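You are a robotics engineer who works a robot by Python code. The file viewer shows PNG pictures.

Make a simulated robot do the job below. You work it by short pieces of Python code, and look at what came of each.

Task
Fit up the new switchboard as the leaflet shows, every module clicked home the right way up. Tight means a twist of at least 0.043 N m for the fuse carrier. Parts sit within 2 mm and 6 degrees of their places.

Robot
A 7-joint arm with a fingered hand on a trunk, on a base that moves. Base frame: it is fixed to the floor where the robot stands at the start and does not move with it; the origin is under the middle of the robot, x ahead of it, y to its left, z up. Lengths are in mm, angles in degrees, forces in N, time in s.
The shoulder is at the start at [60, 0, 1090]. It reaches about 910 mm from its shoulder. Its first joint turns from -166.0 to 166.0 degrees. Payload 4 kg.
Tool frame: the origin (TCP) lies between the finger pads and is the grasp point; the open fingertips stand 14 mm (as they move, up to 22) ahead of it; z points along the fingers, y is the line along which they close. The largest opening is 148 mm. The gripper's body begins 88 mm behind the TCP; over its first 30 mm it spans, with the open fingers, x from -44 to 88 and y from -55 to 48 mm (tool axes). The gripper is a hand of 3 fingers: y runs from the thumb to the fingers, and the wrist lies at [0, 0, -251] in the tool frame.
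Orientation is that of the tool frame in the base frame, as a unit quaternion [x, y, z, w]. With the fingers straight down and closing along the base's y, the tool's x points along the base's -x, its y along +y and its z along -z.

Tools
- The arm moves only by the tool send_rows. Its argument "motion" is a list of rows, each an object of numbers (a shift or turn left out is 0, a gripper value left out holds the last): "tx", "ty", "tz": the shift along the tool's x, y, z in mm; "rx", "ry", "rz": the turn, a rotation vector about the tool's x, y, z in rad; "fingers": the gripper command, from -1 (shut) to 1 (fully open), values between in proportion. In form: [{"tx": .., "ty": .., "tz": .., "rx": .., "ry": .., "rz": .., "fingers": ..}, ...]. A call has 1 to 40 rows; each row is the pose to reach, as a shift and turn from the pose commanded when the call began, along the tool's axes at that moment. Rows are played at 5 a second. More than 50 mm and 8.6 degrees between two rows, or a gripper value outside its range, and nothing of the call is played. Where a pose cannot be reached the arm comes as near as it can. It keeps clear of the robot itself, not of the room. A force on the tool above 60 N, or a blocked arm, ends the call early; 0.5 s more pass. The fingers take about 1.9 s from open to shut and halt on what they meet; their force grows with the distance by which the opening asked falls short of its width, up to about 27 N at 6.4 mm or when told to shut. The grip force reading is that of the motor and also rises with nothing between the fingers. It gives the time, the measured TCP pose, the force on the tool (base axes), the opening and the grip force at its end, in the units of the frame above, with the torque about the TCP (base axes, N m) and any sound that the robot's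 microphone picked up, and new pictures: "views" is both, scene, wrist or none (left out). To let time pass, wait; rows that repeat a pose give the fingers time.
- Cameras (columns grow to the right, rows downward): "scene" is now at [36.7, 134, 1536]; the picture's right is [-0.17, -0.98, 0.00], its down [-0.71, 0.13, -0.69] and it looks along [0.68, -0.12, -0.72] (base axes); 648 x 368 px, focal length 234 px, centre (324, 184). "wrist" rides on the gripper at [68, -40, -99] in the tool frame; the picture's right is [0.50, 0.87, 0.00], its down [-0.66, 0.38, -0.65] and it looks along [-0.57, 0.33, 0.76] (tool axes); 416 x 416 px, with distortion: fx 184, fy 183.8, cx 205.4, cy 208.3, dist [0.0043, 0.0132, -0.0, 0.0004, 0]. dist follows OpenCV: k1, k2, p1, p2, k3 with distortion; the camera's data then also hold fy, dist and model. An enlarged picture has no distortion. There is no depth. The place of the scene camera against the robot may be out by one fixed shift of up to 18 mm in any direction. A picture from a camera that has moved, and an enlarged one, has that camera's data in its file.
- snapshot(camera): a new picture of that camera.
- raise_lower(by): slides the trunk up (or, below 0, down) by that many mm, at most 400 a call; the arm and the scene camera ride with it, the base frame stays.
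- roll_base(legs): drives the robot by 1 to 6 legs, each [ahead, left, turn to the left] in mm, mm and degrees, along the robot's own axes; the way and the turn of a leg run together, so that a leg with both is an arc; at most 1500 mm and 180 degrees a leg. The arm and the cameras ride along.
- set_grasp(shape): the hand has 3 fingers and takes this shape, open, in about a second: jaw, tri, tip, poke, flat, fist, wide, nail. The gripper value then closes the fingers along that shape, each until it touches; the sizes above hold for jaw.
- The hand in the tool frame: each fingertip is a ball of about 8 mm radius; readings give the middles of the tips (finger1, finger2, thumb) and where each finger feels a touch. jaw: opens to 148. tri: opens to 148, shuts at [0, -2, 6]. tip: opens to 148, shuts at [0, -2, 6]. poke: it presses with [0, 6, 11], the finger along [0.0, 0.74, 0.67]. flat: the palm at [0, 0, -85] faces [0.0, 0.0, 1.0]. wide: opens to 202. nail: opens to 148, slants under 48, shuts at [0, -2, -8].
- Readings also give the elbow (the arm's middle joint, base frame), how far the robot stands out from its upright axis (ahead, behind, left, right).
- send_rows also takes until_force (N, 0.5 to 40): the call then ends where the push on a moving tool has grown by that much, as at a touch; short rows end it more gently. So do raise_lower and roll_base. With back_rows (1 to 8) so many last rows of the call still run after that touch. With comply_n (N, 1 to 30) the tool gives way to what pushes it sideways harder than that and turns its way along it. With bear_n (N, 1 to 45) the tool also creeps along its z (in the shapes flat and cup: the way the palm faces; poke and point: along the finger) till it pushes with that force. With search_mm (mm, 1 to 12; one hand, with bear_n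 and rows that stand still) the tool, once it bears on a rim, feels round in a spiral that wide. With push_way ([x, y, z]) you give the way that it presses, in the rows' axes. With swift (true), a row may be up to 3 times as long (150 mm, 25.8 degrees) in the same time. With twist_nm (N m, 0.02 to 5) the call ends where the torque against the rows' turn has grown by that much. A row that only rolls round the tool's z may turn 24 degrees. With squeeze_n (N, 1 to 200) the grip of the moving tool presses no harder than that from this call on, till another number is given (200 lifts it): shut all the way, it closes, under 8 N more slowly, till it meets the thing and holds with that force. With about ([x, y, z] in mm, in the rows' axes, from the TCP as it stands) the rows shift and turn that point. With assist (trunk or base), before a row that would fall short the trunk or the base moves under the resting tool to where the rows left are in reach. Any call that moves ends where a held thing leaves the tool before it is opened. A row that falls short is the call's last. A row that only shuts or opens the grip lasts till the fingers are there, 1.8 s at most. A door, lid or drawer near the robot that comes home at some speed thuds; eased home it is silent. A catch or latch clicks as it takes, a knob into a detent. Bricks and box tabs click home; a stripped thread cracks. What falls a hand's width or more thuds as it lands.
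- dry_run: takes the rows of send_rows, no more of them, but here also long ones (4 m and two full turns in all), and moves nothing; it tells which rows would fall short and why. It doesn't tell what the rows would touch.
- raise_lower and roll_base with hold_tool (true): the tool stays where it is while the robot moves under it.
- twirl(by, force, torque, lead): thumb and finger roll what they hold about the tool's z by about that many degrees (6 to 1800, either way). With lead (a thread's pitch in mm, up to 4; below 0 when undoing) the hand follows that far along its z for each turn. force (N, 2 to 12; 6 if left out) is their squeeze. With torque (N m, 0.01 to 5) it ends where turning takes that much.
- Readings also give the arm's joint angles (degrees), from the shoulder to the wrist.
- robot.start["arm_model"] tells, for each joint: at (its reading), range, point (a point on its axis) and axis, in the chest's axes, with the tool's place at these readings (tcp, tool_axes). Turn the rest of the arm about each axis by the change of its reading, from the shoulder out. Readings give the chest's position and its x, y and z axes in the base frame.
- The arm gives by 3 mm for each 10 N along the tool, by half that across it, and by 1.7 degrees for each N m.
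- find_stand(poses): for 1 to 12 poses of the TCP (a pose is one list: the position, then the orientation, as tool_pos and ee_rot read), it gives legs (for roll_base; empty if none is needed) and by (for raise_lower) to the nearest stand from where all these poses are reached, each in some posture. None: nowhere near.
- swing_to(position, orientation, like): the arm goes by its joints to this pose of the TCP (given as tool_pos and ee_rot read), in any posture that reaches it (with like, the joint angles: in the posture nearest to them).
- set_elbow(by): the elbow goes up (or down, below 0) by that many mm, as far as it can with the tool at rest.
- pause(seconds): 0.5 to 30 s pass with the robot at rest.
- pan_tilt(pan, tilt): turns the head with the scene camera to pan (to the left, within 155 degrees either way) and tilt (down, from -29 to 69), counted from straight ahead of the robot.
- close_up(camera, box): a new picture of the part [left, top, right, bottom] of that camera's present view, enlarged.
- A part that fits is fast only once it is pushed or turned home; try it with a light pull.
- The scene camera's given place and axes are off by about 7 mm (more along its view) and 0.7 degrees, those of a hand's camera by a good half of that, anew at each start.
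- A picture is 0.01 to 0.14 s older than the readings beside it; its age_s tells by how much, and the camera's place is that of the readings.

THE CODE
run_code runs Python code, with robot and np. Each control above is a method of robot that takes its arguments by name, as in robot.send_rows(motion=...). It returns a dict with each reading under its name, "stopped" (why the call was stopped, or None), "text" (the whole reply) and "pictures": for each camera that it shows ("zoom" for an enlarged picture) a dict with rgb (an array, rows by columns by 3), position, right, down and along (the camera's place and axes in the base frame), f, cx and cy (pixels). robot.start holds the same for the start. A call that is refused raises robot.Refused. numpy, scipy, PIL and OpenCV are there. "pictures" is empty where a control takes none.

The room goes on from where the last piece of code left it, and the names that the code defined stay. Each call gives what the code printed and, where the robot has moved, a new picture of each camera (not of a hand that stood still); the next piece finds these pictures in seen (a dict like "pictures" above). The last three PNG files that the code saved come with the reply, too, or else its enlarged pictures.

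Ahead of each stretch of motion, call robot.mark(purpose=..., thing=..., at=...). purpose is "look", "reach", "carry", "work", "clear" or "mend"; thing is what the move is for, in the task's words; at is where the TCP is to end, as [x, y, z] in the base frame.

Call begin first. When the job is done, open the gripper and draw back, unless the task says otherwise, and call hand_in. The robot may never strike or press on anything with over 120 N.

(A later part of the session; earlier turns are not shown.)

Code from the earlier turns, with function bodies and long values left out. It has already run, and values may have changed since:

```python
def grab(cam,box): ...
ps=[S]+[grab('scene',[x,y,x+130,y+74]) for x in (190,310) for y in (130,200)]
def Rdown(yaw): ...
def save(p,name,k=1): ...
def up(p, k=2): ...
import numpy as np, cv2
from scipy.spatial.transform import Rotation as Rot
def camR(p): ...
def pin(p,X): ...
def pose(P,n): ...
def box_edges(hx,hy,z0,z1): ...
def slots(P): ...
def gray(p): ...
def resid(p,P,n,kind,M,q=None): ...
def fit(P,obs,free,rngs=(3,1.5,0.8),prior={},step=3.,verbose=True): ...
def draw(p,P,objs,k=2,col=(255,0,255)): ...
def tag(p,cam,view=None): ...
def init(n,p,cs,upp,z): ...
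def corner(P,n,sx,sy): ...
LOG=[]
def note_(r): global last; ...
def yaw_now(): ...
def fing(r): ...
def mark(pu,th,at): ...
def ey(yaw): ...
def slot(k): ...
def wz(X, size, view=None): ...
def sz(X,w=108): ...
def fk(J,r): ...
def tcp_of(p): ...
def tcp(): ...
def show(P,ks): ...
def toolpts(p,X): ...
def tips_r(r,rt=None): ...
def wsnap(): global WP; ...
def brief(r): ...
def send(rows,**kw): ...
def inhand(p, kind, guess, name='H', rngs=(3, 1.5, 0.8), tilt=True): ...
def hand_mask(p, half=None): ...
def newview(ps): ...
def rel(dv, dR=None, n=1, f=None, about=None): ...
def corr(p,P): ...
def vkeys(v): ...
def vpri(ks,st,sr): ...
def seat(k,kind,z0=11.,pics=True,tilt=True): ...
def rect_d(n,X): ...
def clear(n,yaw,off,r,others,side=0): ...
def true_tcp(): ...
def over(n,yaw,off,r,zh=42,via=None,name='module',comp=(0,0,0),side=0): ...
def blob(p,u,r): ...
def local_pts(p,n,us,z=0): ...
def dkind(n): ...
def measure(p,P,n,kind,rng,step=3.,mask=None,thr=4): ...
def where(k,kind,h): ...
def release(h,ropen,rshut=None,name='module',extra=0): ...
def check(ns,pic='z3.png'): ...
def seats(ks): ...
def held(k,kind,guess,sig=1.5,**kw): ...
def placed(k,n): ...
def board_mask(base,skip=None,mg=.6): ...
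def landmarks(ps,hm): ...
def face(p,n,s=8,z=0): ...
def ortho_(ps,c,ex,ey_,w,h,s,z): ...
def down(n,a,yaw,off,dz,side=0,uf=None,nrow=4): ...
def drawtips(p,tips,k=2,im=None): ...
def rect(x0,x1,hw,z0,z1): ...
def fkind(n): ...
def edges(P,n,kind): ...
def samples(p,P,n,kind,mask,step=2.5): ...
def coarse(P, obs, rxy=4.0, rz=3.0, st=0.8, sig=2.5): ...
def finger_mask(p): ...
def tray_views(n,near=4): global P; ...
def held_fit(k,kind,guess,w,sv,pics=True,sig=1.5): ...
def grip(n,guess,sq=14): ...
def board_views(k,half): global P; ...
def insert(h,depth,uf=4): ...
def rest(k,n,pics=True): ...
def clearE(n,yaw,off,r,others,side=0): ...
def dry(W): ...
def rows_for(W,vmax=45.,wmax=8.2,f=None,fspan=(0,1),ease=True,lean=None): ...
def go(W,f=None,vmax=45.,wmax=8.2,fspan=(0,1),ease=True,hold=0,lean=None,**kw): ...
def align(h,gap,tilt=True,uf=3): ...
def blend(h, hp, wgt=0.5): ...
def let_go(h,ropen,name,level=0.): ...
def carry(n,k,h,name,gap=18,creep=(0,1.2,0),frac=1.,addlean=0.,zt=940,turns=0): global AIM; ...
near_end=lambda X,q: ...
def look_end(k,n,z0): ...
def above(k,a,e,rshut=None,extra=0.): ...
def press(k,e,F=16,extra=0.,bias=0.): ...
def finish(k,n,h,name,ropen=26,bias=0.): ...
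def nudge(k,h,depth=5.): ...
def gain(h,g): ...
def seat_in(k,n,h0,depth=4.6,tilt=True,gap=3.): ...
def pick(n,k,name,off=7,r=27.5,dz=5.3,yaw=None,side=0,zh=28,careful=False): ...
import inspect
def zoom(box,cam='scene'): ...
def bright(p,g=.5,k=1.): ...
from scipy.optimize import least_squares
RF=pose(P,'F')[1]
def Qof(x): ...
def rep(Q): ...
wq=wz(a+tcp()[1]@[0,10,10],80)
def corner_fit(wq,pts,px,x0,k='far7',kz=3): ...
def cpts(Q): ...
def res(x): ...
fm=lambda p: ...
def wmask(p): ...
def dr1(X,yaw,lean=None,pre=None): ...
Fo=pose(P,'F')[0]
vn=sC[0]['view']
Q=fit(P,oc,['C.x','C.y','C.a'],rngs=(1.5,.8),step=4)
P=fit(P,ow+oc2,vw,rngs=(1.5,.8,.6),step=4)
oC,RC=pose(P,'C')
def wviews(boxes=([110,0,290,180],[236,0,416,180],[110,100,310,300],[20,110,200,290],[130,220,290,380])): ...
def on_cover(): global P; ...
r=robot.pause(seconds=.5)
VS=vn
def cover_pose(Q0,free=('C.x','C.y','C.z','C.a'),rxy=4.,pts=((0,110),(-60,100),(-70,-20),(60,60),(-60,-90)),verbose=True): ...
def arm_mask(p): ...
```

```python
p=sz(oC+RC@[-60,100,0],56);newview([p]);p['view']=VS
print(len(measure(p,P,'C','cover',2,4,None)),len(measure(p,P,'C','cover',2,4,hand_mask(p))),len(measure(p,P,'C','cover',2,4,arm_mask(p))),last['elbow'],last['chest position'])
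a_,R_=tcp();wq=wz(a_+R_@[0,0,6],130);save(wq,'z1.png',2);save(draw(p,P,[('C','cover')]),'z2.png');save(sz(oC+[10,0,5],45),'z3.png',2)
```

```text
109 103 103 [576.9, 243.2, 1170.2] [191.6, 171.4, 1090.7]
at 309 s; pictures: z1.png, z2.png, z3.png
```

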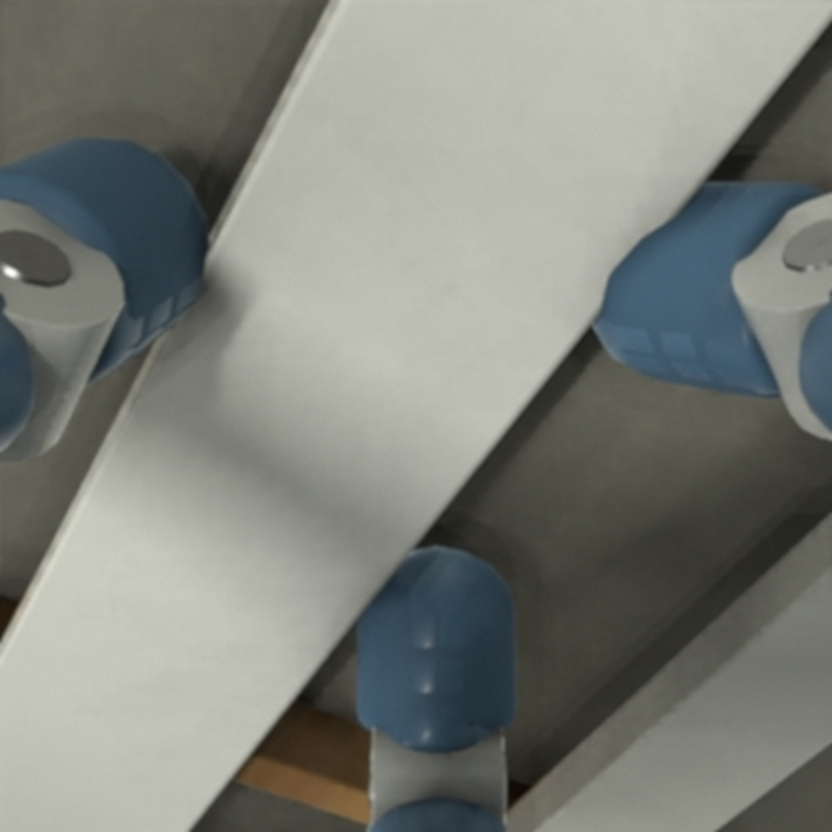

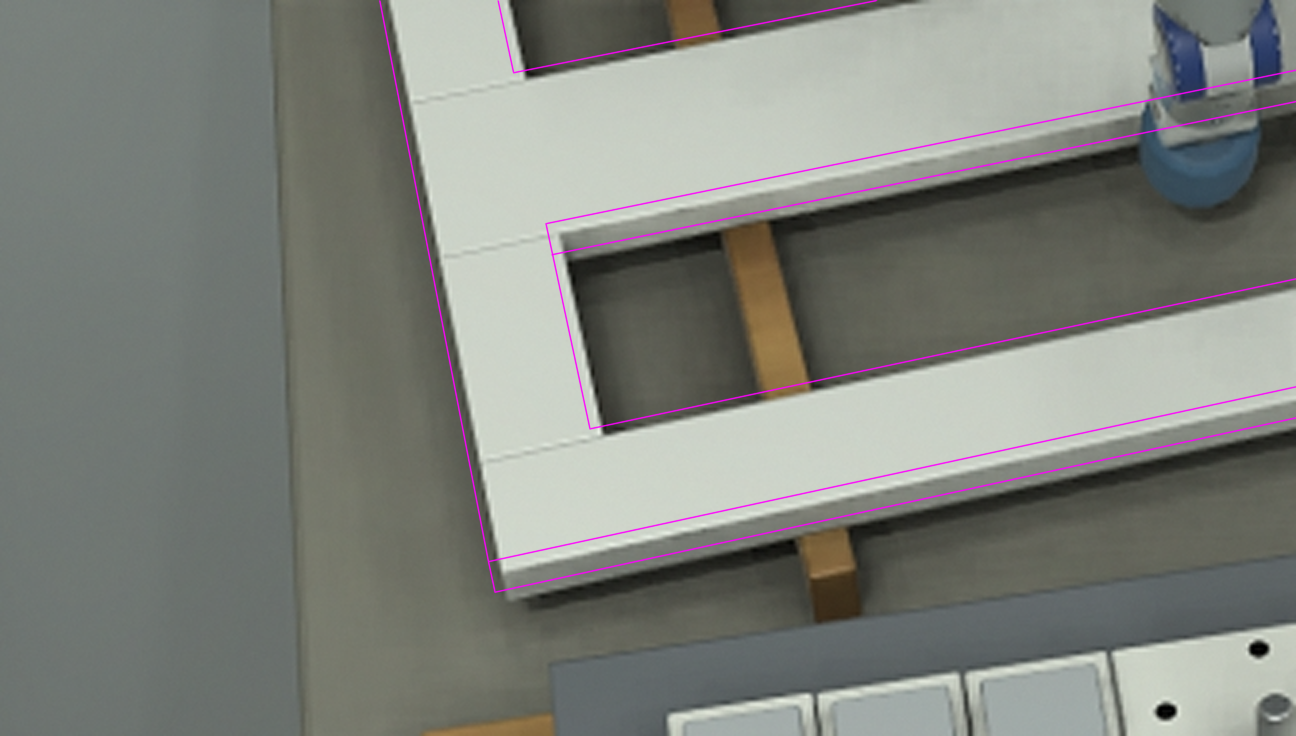

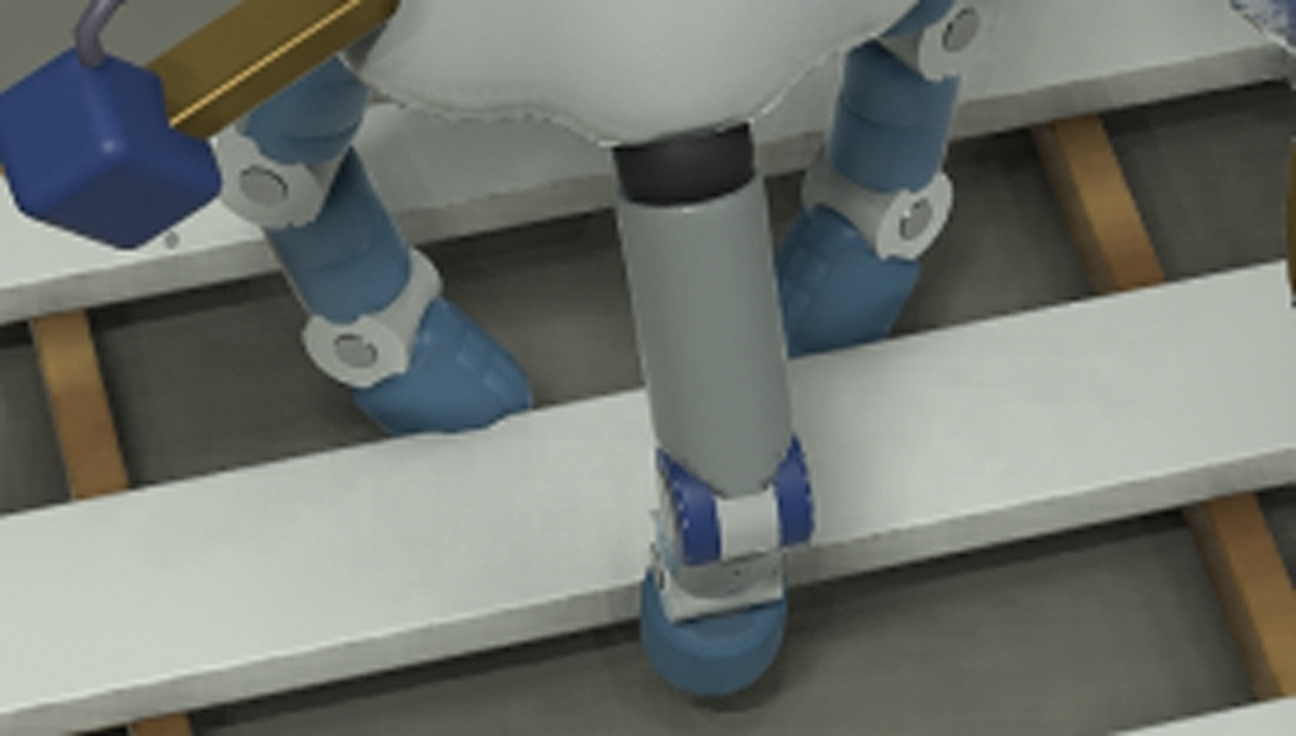

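```python
r=send([{'fingers':-1}]*5)
a_,R_=tcp();wq=wz(a_+R_@[0,0,6],130);save(wq,'z1.png',2);save(sz(oC+[10,0,5],45),'z3.png',2)
```

```text
5 rows t 310.6 tcp [864.67 372.42 847.46] yaw 16.46 tilt [ 0.06 -0.1 ] F [0.3, 0.6, -0.1] M [0.0, -0.03, 0.04] w 43.8 ff 20.3 stop None
   tips [[8.4, 7.4, 8.0], [-26.5, 14.9, 5.6], [0.0, -40.8, 6.6]] J [3.1, 71.3, 29.0, 42.1, -29.1, 71.6, 10.9]
   mean force: [0.1, 0.26, 0.51]
   touch: [[9.0, 3.0, 8.1], -, [0.2, -36.1, 5.9]]
at 311 s; pictures: scene, wrist, z1.png, z3.png
```

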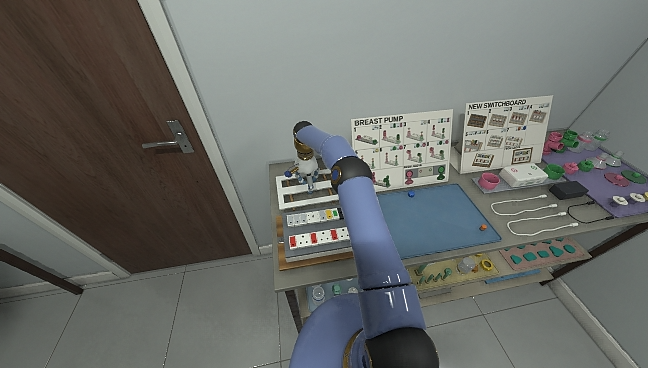

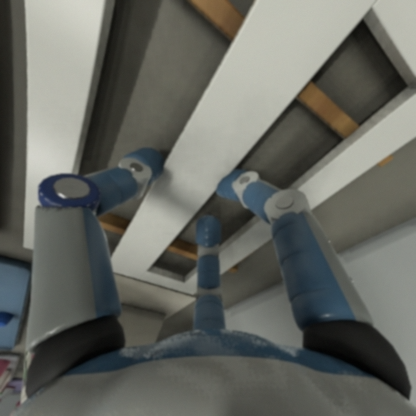

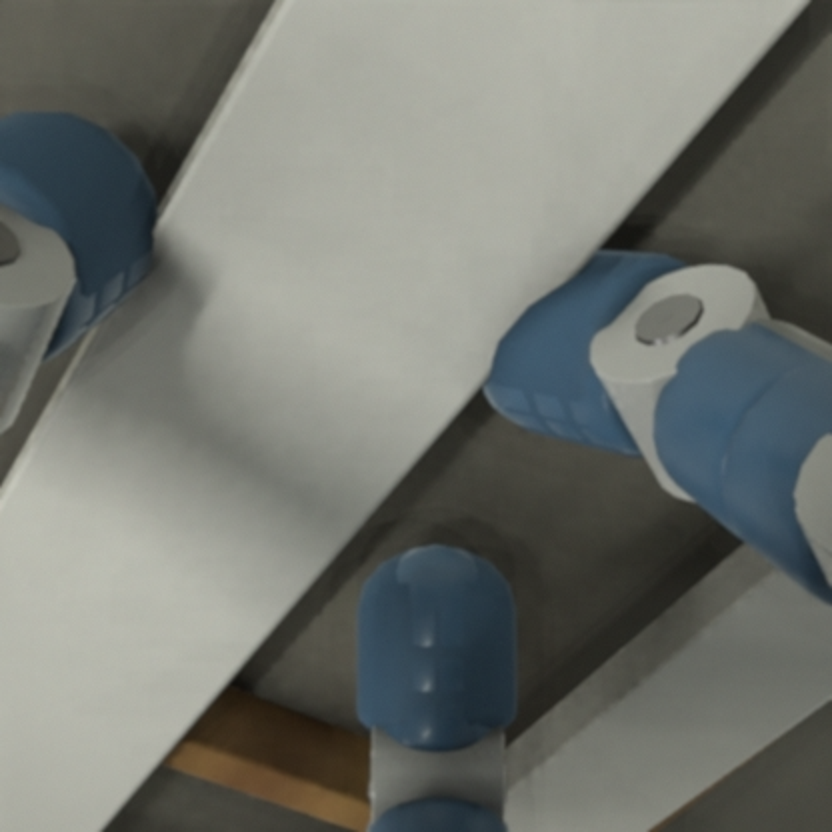

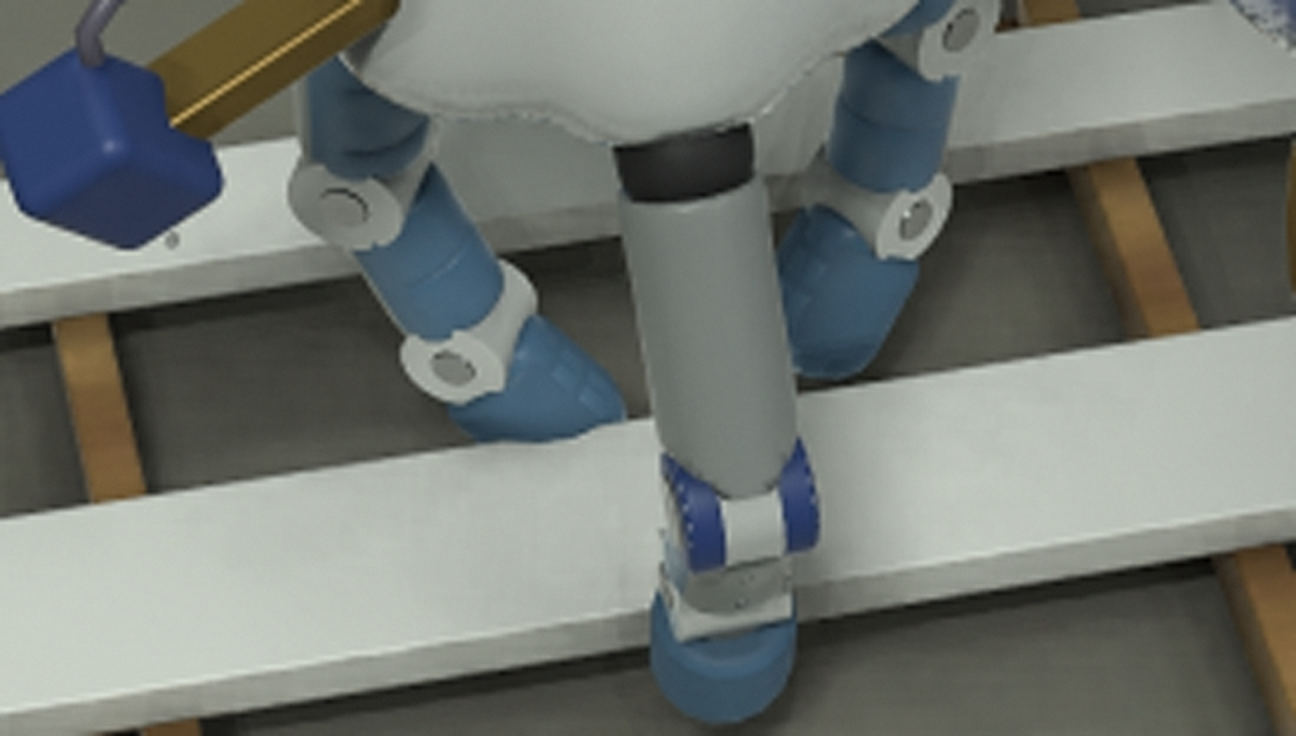

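```python
mark('mend','cover plate',tcp()[0])
r=send([{'fingers':fing(47)}])
def cover_pose(Q0,free=('C.x','C.y','C.z','C.a'),rxy=4.,pts=((0,110),(-60,100),(-70,-20),(60,60),(-60,-90)),rngs=(1.5,.8,.6)):
    o,Rm=pose(Q0,'C');ps=[sz(o+Rm@[x,y,0],56) for x,y in pts];newview(ps)
    for p in ps: p['view']=VS
    ob=[(p,'C','cover',arm_mask(p)) for p in ps];ob=[b for b in ob if len(measure(b[0],Q0,'C','cover',2,4,b[3]))]
    Q=fit(Q0,ob,list(free),rngs=rngs,step=4);return Q,ps
pA=sz(oC,100);newview([pA]);pA['view']=VS
save(draw(pA,P,[('C','cover')]),'z1.png')
```

```text
1 rows t 311.8 tcp [864.73 372.42 847.39] yaw 16.39 tilt [ 0.08 -0.11] F [0.1, -0.3, -0.7] M [0.0, 0.02, -0.03] w 78.4 ff 0.0 stop None
   tips [[41.2, 24.0, 6.6], [-40.4, 23.1, 6.1], [0.0, -47.2, 5.9]] J [3.1, 71.3, 29.0, 42.1, -29.1, 71.6, 11.0]
   mean force: [0.16, 0.22, 0.05]
at 312 s; pictures: scene, wrist, z1.png
```

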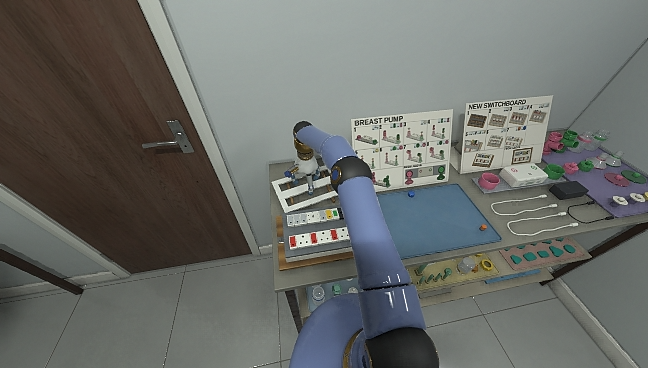

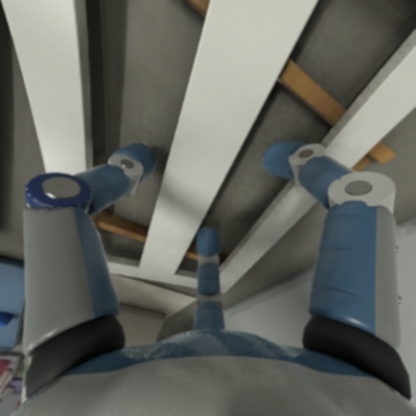

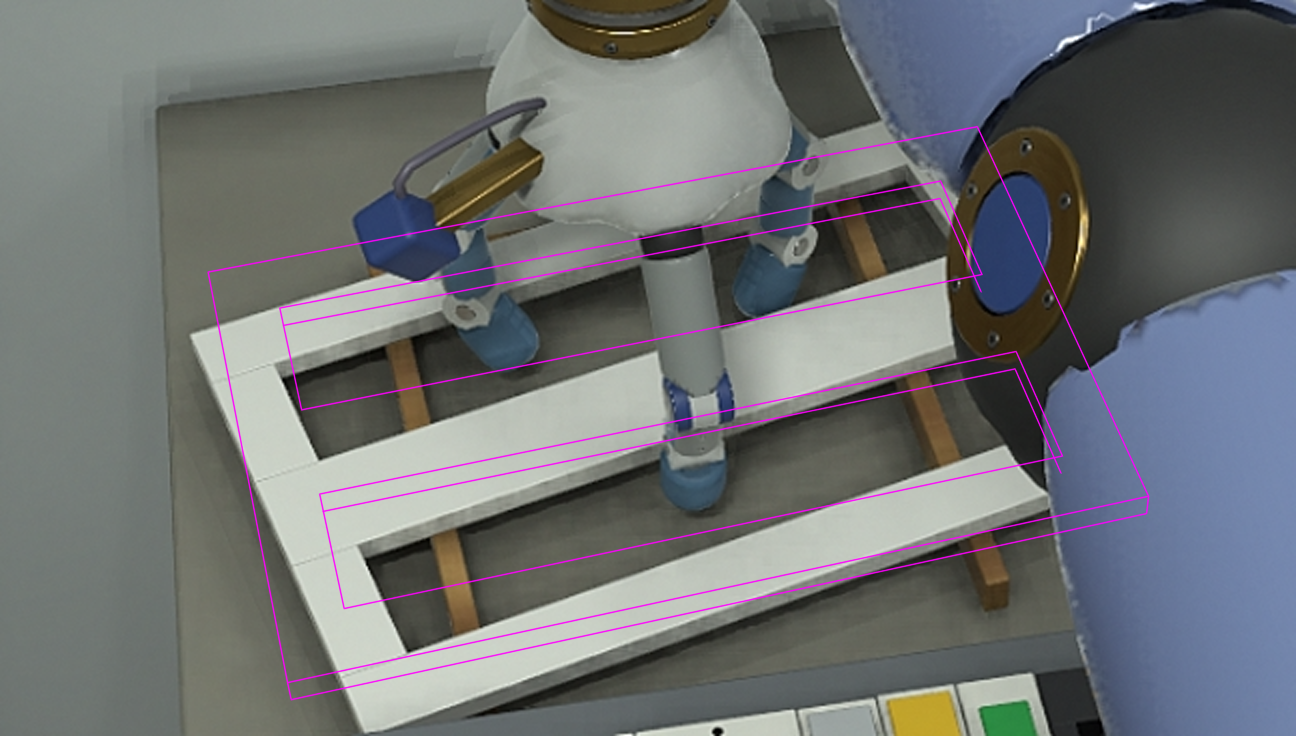

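```python
obsS=dict(fl=(190,337),Ffl=(273,364),Fnl=(317,461),Nfl=(358,545),Nnl=(407,653),Ffr=(907,165))
keys=['C.x','C.y','C.a']
def res(x):
    Q=dict(P);Q.update(dict(zip(keys,x)));o,Rm=pose(Q,'C');c=cpts(Q)
    X=o+np.array([[*c[k],0] for k in obsS])@Rm.T;return (pin(corr(pA,Q),X)[0]-((np.array(list(obsS.values()))+.5)/2-.5)).ravel()
sol=least_squares(res,[P[k] for k in keys]);print(sol.x,np.round(sol.fun,1))
Q=dict(P);Q.update(dict(zip(keys,map(float,sol.x))))
Q,ps=cover_pose(Q,keys);print([round(Q[k],2) for k in keys]);P=Q
o,Rm=pose(P,'C');c=cpts(P);print('corners in board frame',{k:np.round(RF.T@(o+Rm@[*c[k],0]-Fo),1) for k in('nl','nr','fl','fr')})
p=sz(o+Rm@[-80,110,0],60);p['view']=VS;save(draw(p,P,[('C','cover')]),'z1.png')
save(draw(pA,P,[('C','cover')]),'z2.png')
oC,RC=o,Rm;yawc=P['C.a'];G=oC+RC@[8.6,0,6.4];a=on_cover() if False else None
```

```text
[852.4  367.08  25.48] [ 0.4 -0.8 -0.1 -0.4  0.7  0.7 -1.  -0.3  0.   1.3 -0.2 -0.9]
n 612 median |r| mm 0.049 share<0.4 0.9
[853.35, 366.57, 25.45]
corners in board frame {'nl': array([106.1, 118.6, -28. ]), 'nr': array([ 172.5, -141.3,  -28. ]), 'fl': array([278.3, 162.7, -28. ]), 'fr': array([344.8, -97.3, -28. ])}
at 312 s; pictures: z1.png, z2.png
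```

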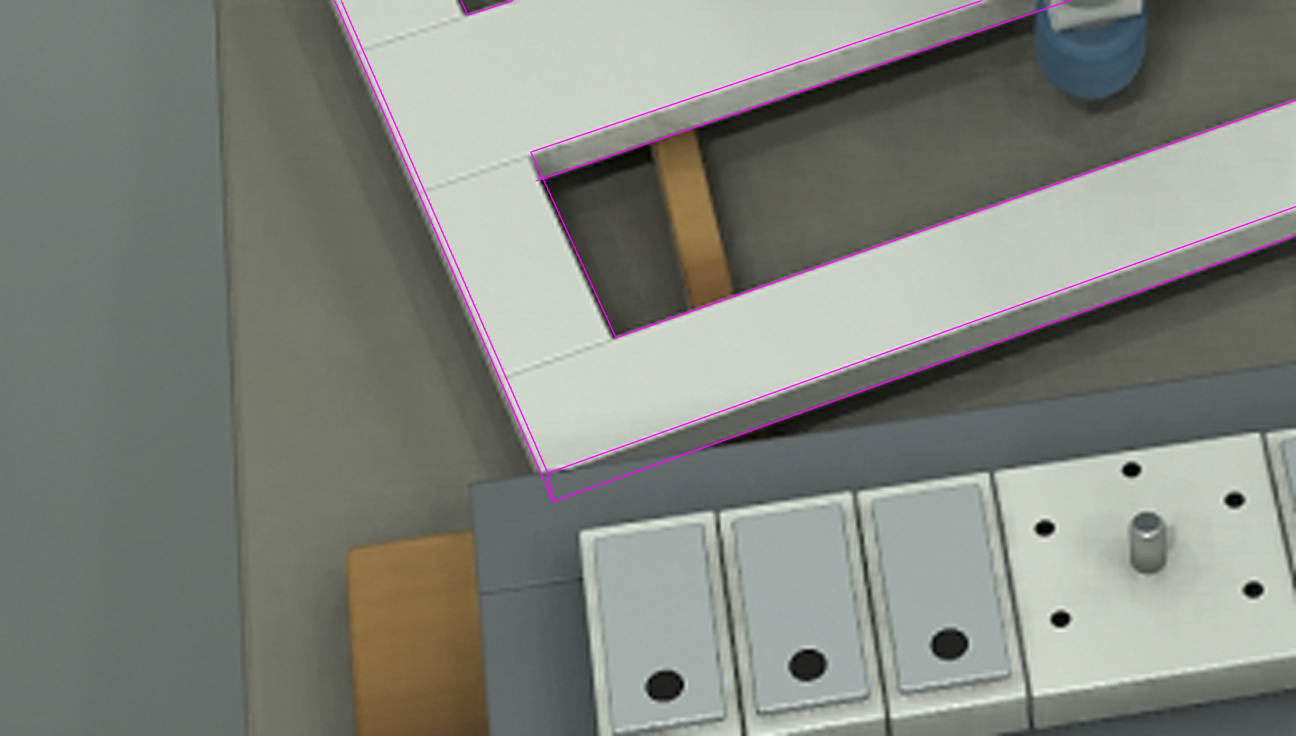

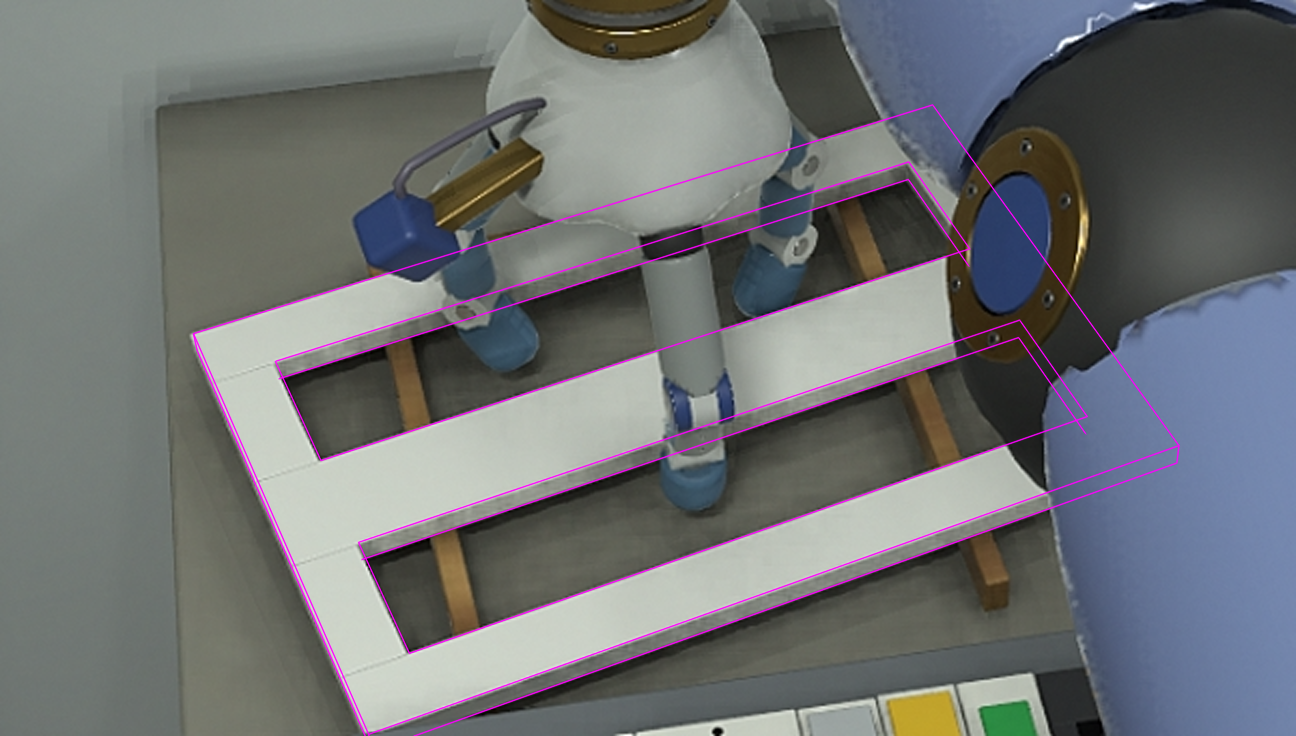

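```python
G=oC+RC@[9.8,0,6.4]
mark('mend','cover plate',G)
a=tcp()[0]+[0,2.,-.8]
r=send(rel(G-a,[0,0,np.radians(yawc-yaw_now())],2),until_force=3);a=on_cover()
```

```text
2 rows t 312.6 tcp [861.99 369.57 846.06] yaw 25.44 tilt [0.02 0.21] F [-1.0, 0.6, -0.7] M [0.02, 0.0, 0.0] w 78.1 ff 0.0 stop None
   tips [[41.0, 23.1, 6.5], [-40.4, 23.1, 6.1], [0.0, -47.2, 5.9]] J [4.4, 70.5, 30.3, 44.4, -30.0, 70.6, 2.4]
n 225 median |r| mm 0.148 share<0.4 0.95
offset [ 1.13  0.13 -0.73] tcp minus grip point (up,left,z) [ 0.37 -1.37 -1.81] yaw err -0.01
at 313 s; pictures: scene, wrist, z1.png
```

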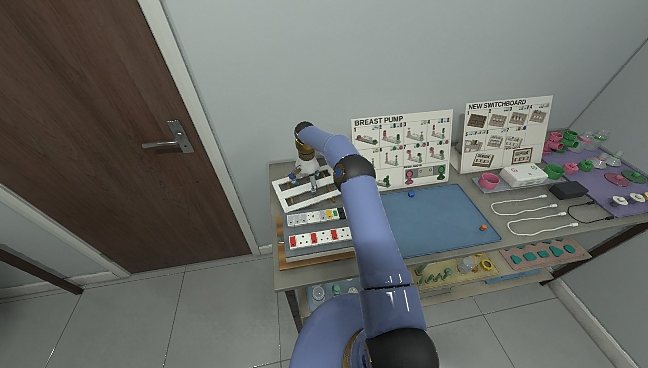

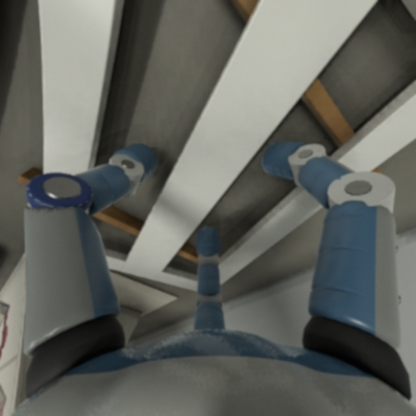

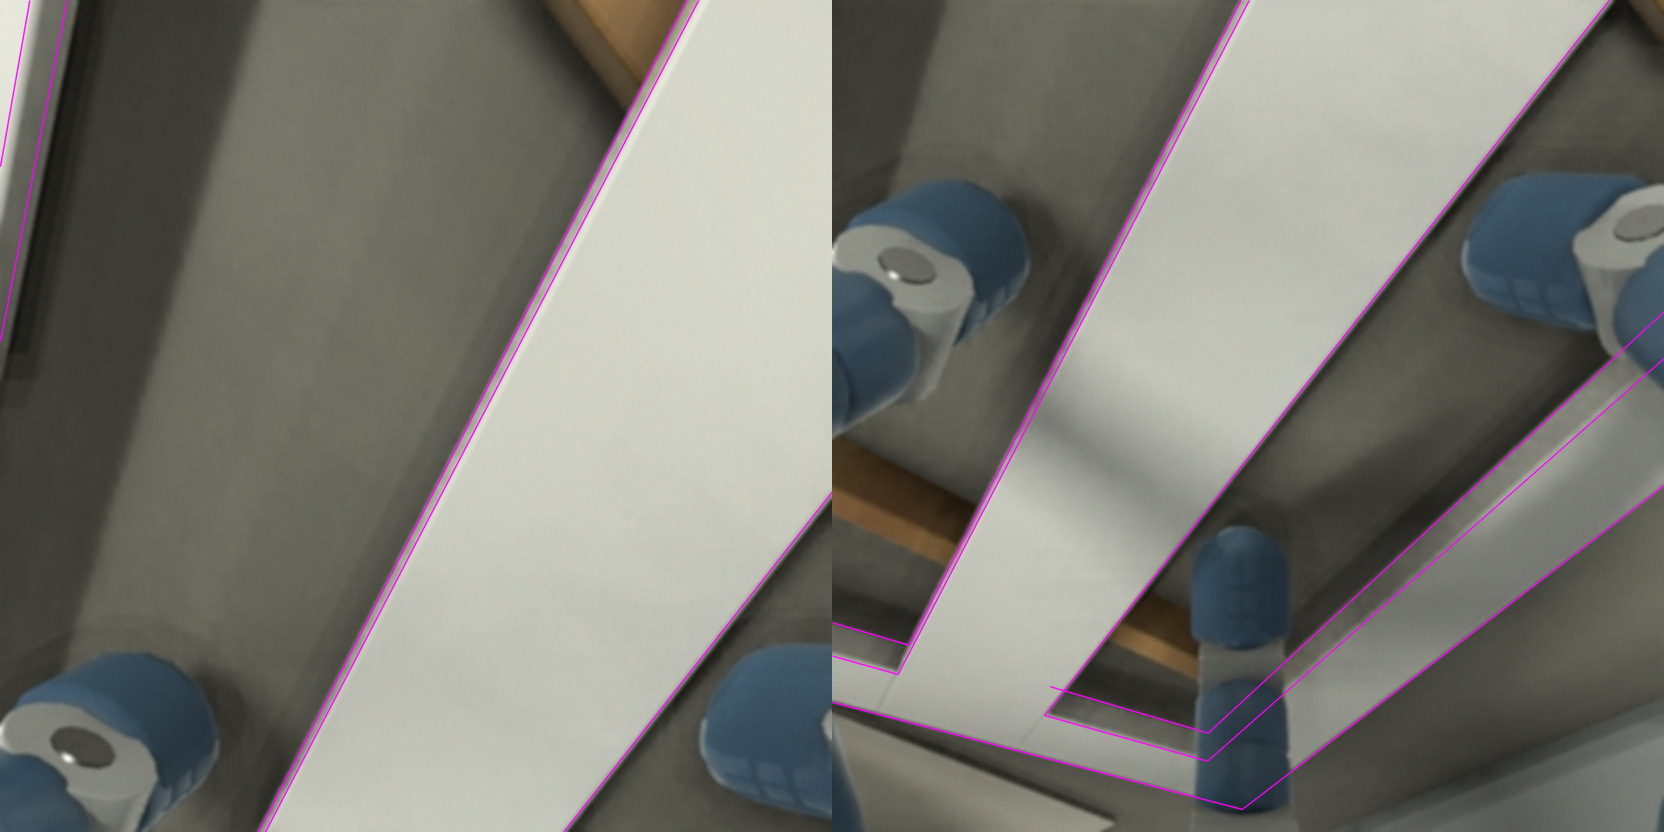

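```python
wv,vw=wviews(([110,0,290,180],[236,0,416,180],[110,100,310,300],[20,110,200,290],[130,220,290,380],[20,0,170,150],[40,200,200,360]))
oc=[(p,'C','cover',hand_mask(p)) for p in wv]
Q=dict(P);Q.update(dict(zip(vw,map(float,a-tcp()[0]))));Q['cwL']=46.3
Q=fit(Q,oc,vw+['cwL','cL','cT','cwW','cW'],rngs=(1.2,.8,.5),step=3,prior={'cwW':(227,.5),'cW':(268.3,.5)})
print({k:round(Q[k],2) for k in vw+['cwL','cL','cT','cwW','cW']});print(RC.T@(tcp()[0]+[Q[k] for k in vw]-G))
save(np.hstack([draw(w,Q,[('C','cover')]) for w in(wv[5],wv[1])]),'z1.png')
z=grab('wrist',[85,0,155,70]);z2=grab('wrist',[215,20,285,90]);z3=grab('wrist',[290,60,360,130]);save(np.hstack([z['rgb'],z2['rgb'],z3['rgb']]),'z2.png',1)
```

```text
n 400 median |r| mm 0.046 share<0.4 0.99
{'n258.t0': 0.41, 'n258.t1': 0.86, 'n258.t2': 0.13, 'cwL': 46.58, 'cL': 178.71, 'cT': 7.85, 'cwW': 226.96, 'cW': 268.3}
[ 0.03 -0.4  -0.94]
at 313 s; pictures: z1.png, z2.png
```

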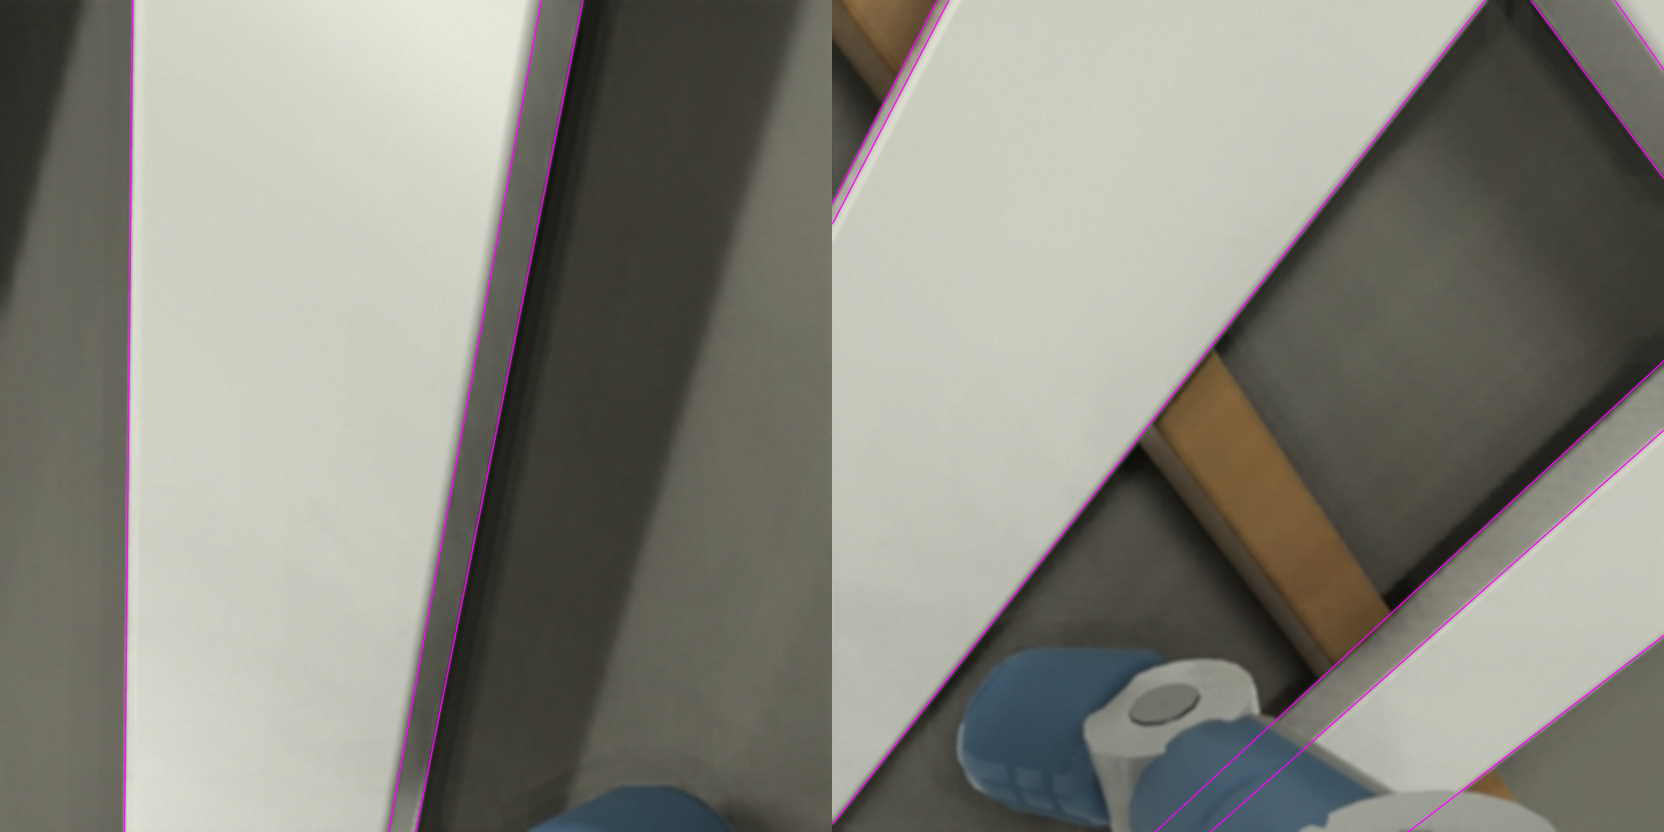

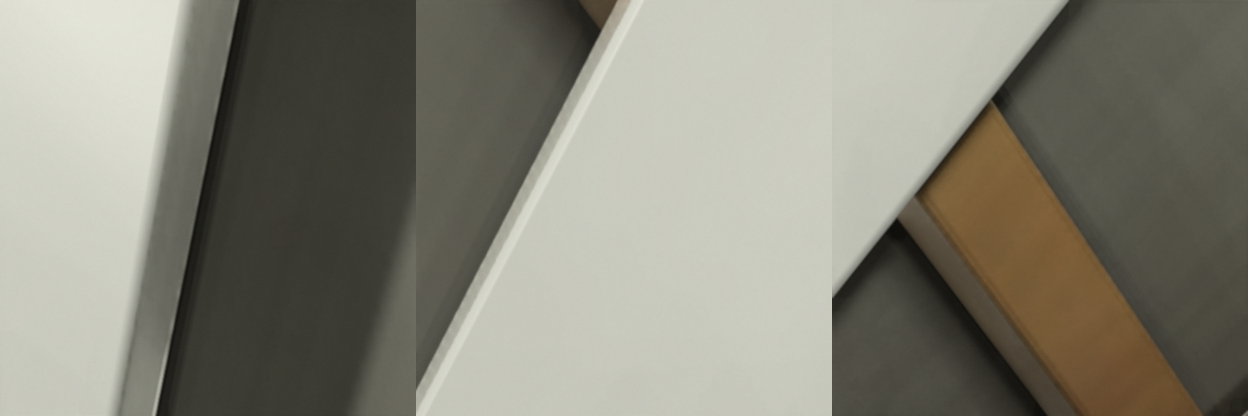

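```python
for k in('cwL','cL','cT','cwW'): P[k]=Q[k]
P['crowd']=84.1
print(fing(47),fing(32),fing(30))
r=send([{'fingers':fing(32)}])
a_,R_=tcp();wq=wz(a_+R_@[0,0,6],130);save(wq,'z1.png',2)
```

```text
0.054054054054053946 -0.3513513513513513 -0.4054054054054054
1 rows t 313.9 tcp [863.87 369.4  847.16] yaw 25.35 tilt [0.17 0.17] F [-0.8, -0.2, 1.8] M [0.01, -0.1, 0.01] w 46.1 ff 6.3 stop None
   tips [[14.8, 14.6, 1.7], [-13.9, 16.0, 2.0], [-0.1, -33.4, 5.8]] J [4.4, 70.3, 30.2, 44.5, -30.0, 70.5, 2.5]
   mean force: [0.01, 0.01, 0.36]
   touch: [[15.5, 10.0, 4.3], [-13.5, 9.8, 5.9], [0.0, -28.5, 6.5]]
at 314 s; pictures: scene, wrist, z1.png
```

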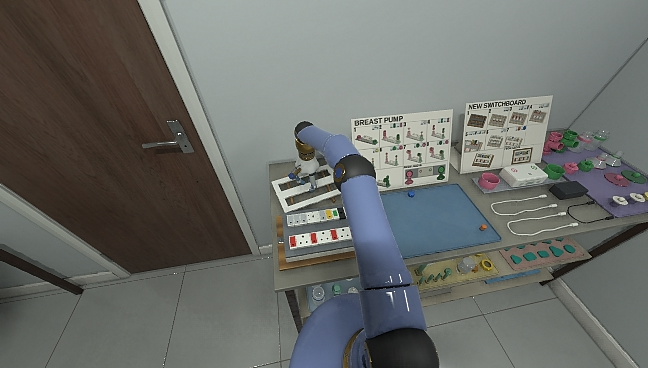

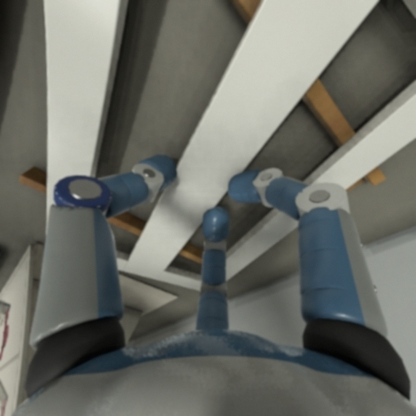

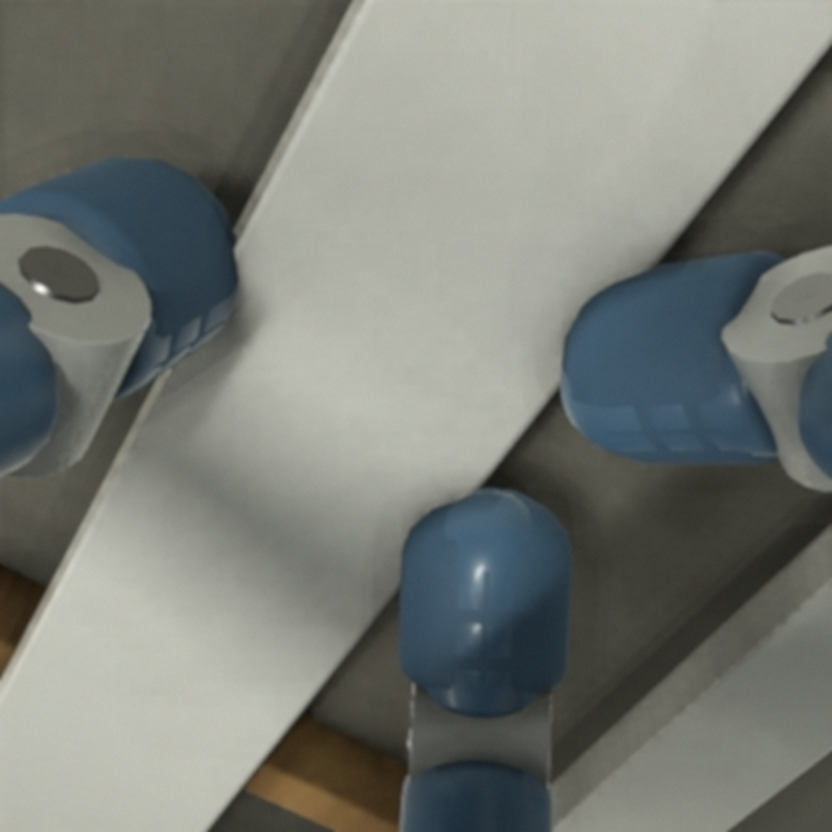

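```python
BX=([110,0,290,180],[236,0,416,180],[110,100,310,300],[20,110,200,290],[130,220,290,380],[20,0,170,150],[40,200,200,360])
def cover_in_hand(Q0,tilt=False,rxy=3.2,rz=2.4):
    # cover pose against the hand camera alone (no view offset)
    wv,vw=wviews(BX);oc=[(p,'C','cover',hand_mask(p)) for p in wv];Q=dict(P);Q.update({k:v for k,v in Q0.items() if k.startswith('C.')})
    Q.setdefault('C.rx',0.);Q.setdefault('C.ry',0.)
    d=coarse(Q,oc,rxy,rz,.8)
    for kk,x in zip(('C.x','C.y','C.z'),d): Q[kk]+=x
    Q=fit(Q,oc,['C.x','C.y','C.z','C.a']+(['C.rx','C.ry'] if tilt else []),rngs=(1.5,.8,.5),step=3)
    o,Rm=pose(Q,'C');a_,R_=tcp()
    print('cover in hand',R_.T@(o-a_),'yaw - hand %.2f'%(Q['C.a']-yaw_now()),'normal in hand (deg)',np.degrees((R_.T@Rm)[:2,2]),'normal in base',np.degrees(Rm[:2,2]))
    return Q,wv
Qh,wv=cover_in_hand(P,True)
Qs,ps=cover_pose(P,('C.x','C.y','C.a'));print('moved',RC.T@(pose(Qs,'C')[0]-oC),Qs['C.a']-P['C.a'])
save(np.hstack([draw(w,Qh,[('C','cover')]) for w in(wv[5],wv[2])]),'z1.png');save(sz(oC+[10,0,5],45),'z3.png',2)
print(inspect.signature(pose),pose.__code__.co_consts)
```

```text
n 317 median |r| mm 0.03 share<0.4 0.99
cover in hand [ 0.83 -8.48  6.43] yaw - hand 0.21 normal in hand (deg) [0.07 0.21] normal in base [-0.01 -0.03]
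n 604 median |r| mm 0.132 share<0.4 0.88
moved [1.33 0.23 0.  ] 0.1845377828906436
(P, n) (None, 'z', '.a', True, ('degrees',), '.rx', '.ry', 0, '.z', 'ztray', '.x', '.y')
at 314 s; pictures: z1.png, z3.png
```

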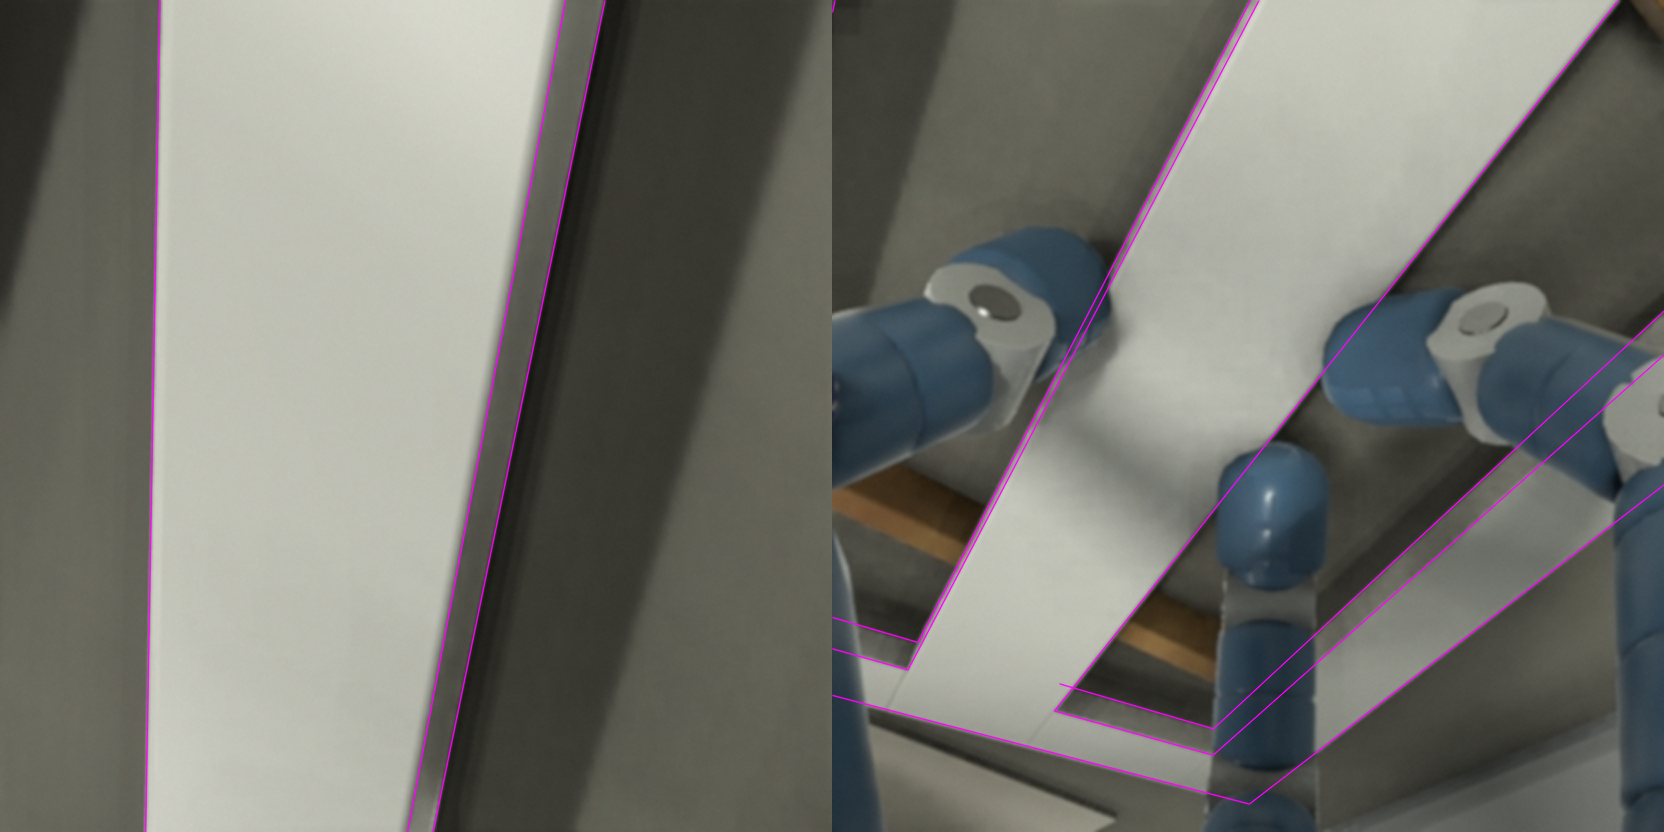

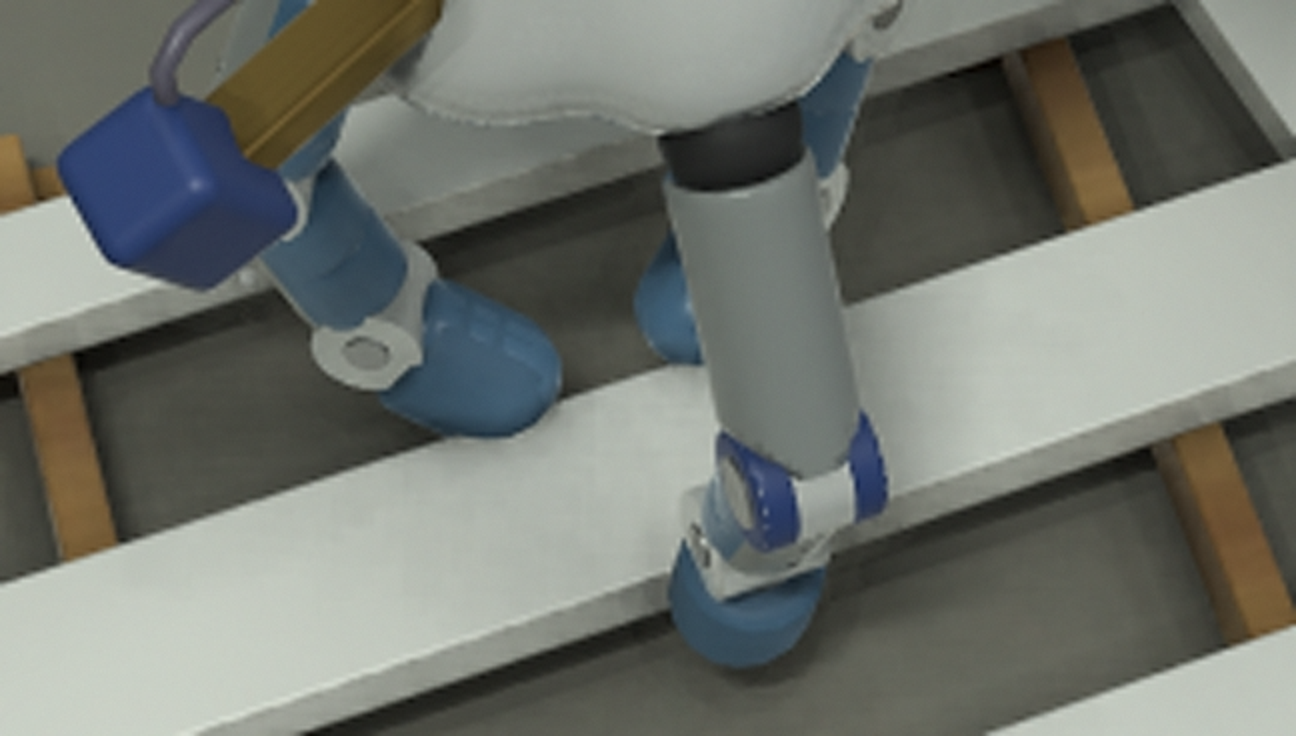

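```python
for k in('C.x','C.y','C.a'): P[k]=Qs[k]
oC,RC=pose(P,'C');yawc=P['C.a']
a=oC-tcp()[1]@np.array([.83,-8.48,6.43]);G=oC+RC@[9.8,0,1.4]
mark('mend','cover plate',G)
Rg=Rdown(yawc)@Rot.from_rotvec([np.radians(2.),0,0]).as_matrix();print('fingers side z',(Rg@[0,20,0])[2])
dR=Rot.from_matrix(Rg@tcp()[1].T).as_rotvec()
rows=[{'fingers':fing(45)}]+rel(G-a,dR,2)
print(robot.dry_run(motion=rows)['text'][:60])
assert (Rg@[0,20,0])[2]<0
r=send(rows,until_force=4)
Qh,wv=cover_in_hand(P,True,rxy=3.2,rz=3.2)
```

```text
fingers side z -0.6979899340500194
every row is in reach
fingertips at the last pose, as now be
3 rows t 316.0 tcp [863.49 368.68 840.24] yaw 25.66 tilt [-2.14 -1.01] F [-0.2, -0.7, 0.4] M [-0.02, -0.02, -0.02] w 73.5 ff 0.0 stop None
   tips [[39.9, 22.3, 7.0], [-38.7, 22.7, 5.4], [0.3, -45.3, 6.2]] J [2.2, 74.5, 29.9, 36.3, -29.9, 76.1, 0.4]
Traceback (most recent call last):
  File "code137", line 11, in <module>
    Qh,wv=cover_in_hand(P,True,rxy=3.2,rz=3.2)
          ~~~~~~~~~~~~~^^^^^^^^^^^^^^^^^^^^^^^
  File "code136", line 8, in cover_in_hand
    Q=fit(Q,oc,['C.x','C.y','C.z','C.a']+(['C.rx','C.ry'] if tilt else []),rngs=(1.5,.8,.5),step=3)
ValueError: need at least one array to concatenate
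at 316 s; pictures: scene, wrist, 1421_zoom.png, 1422_zoom.png, 1423_zoom.png
```

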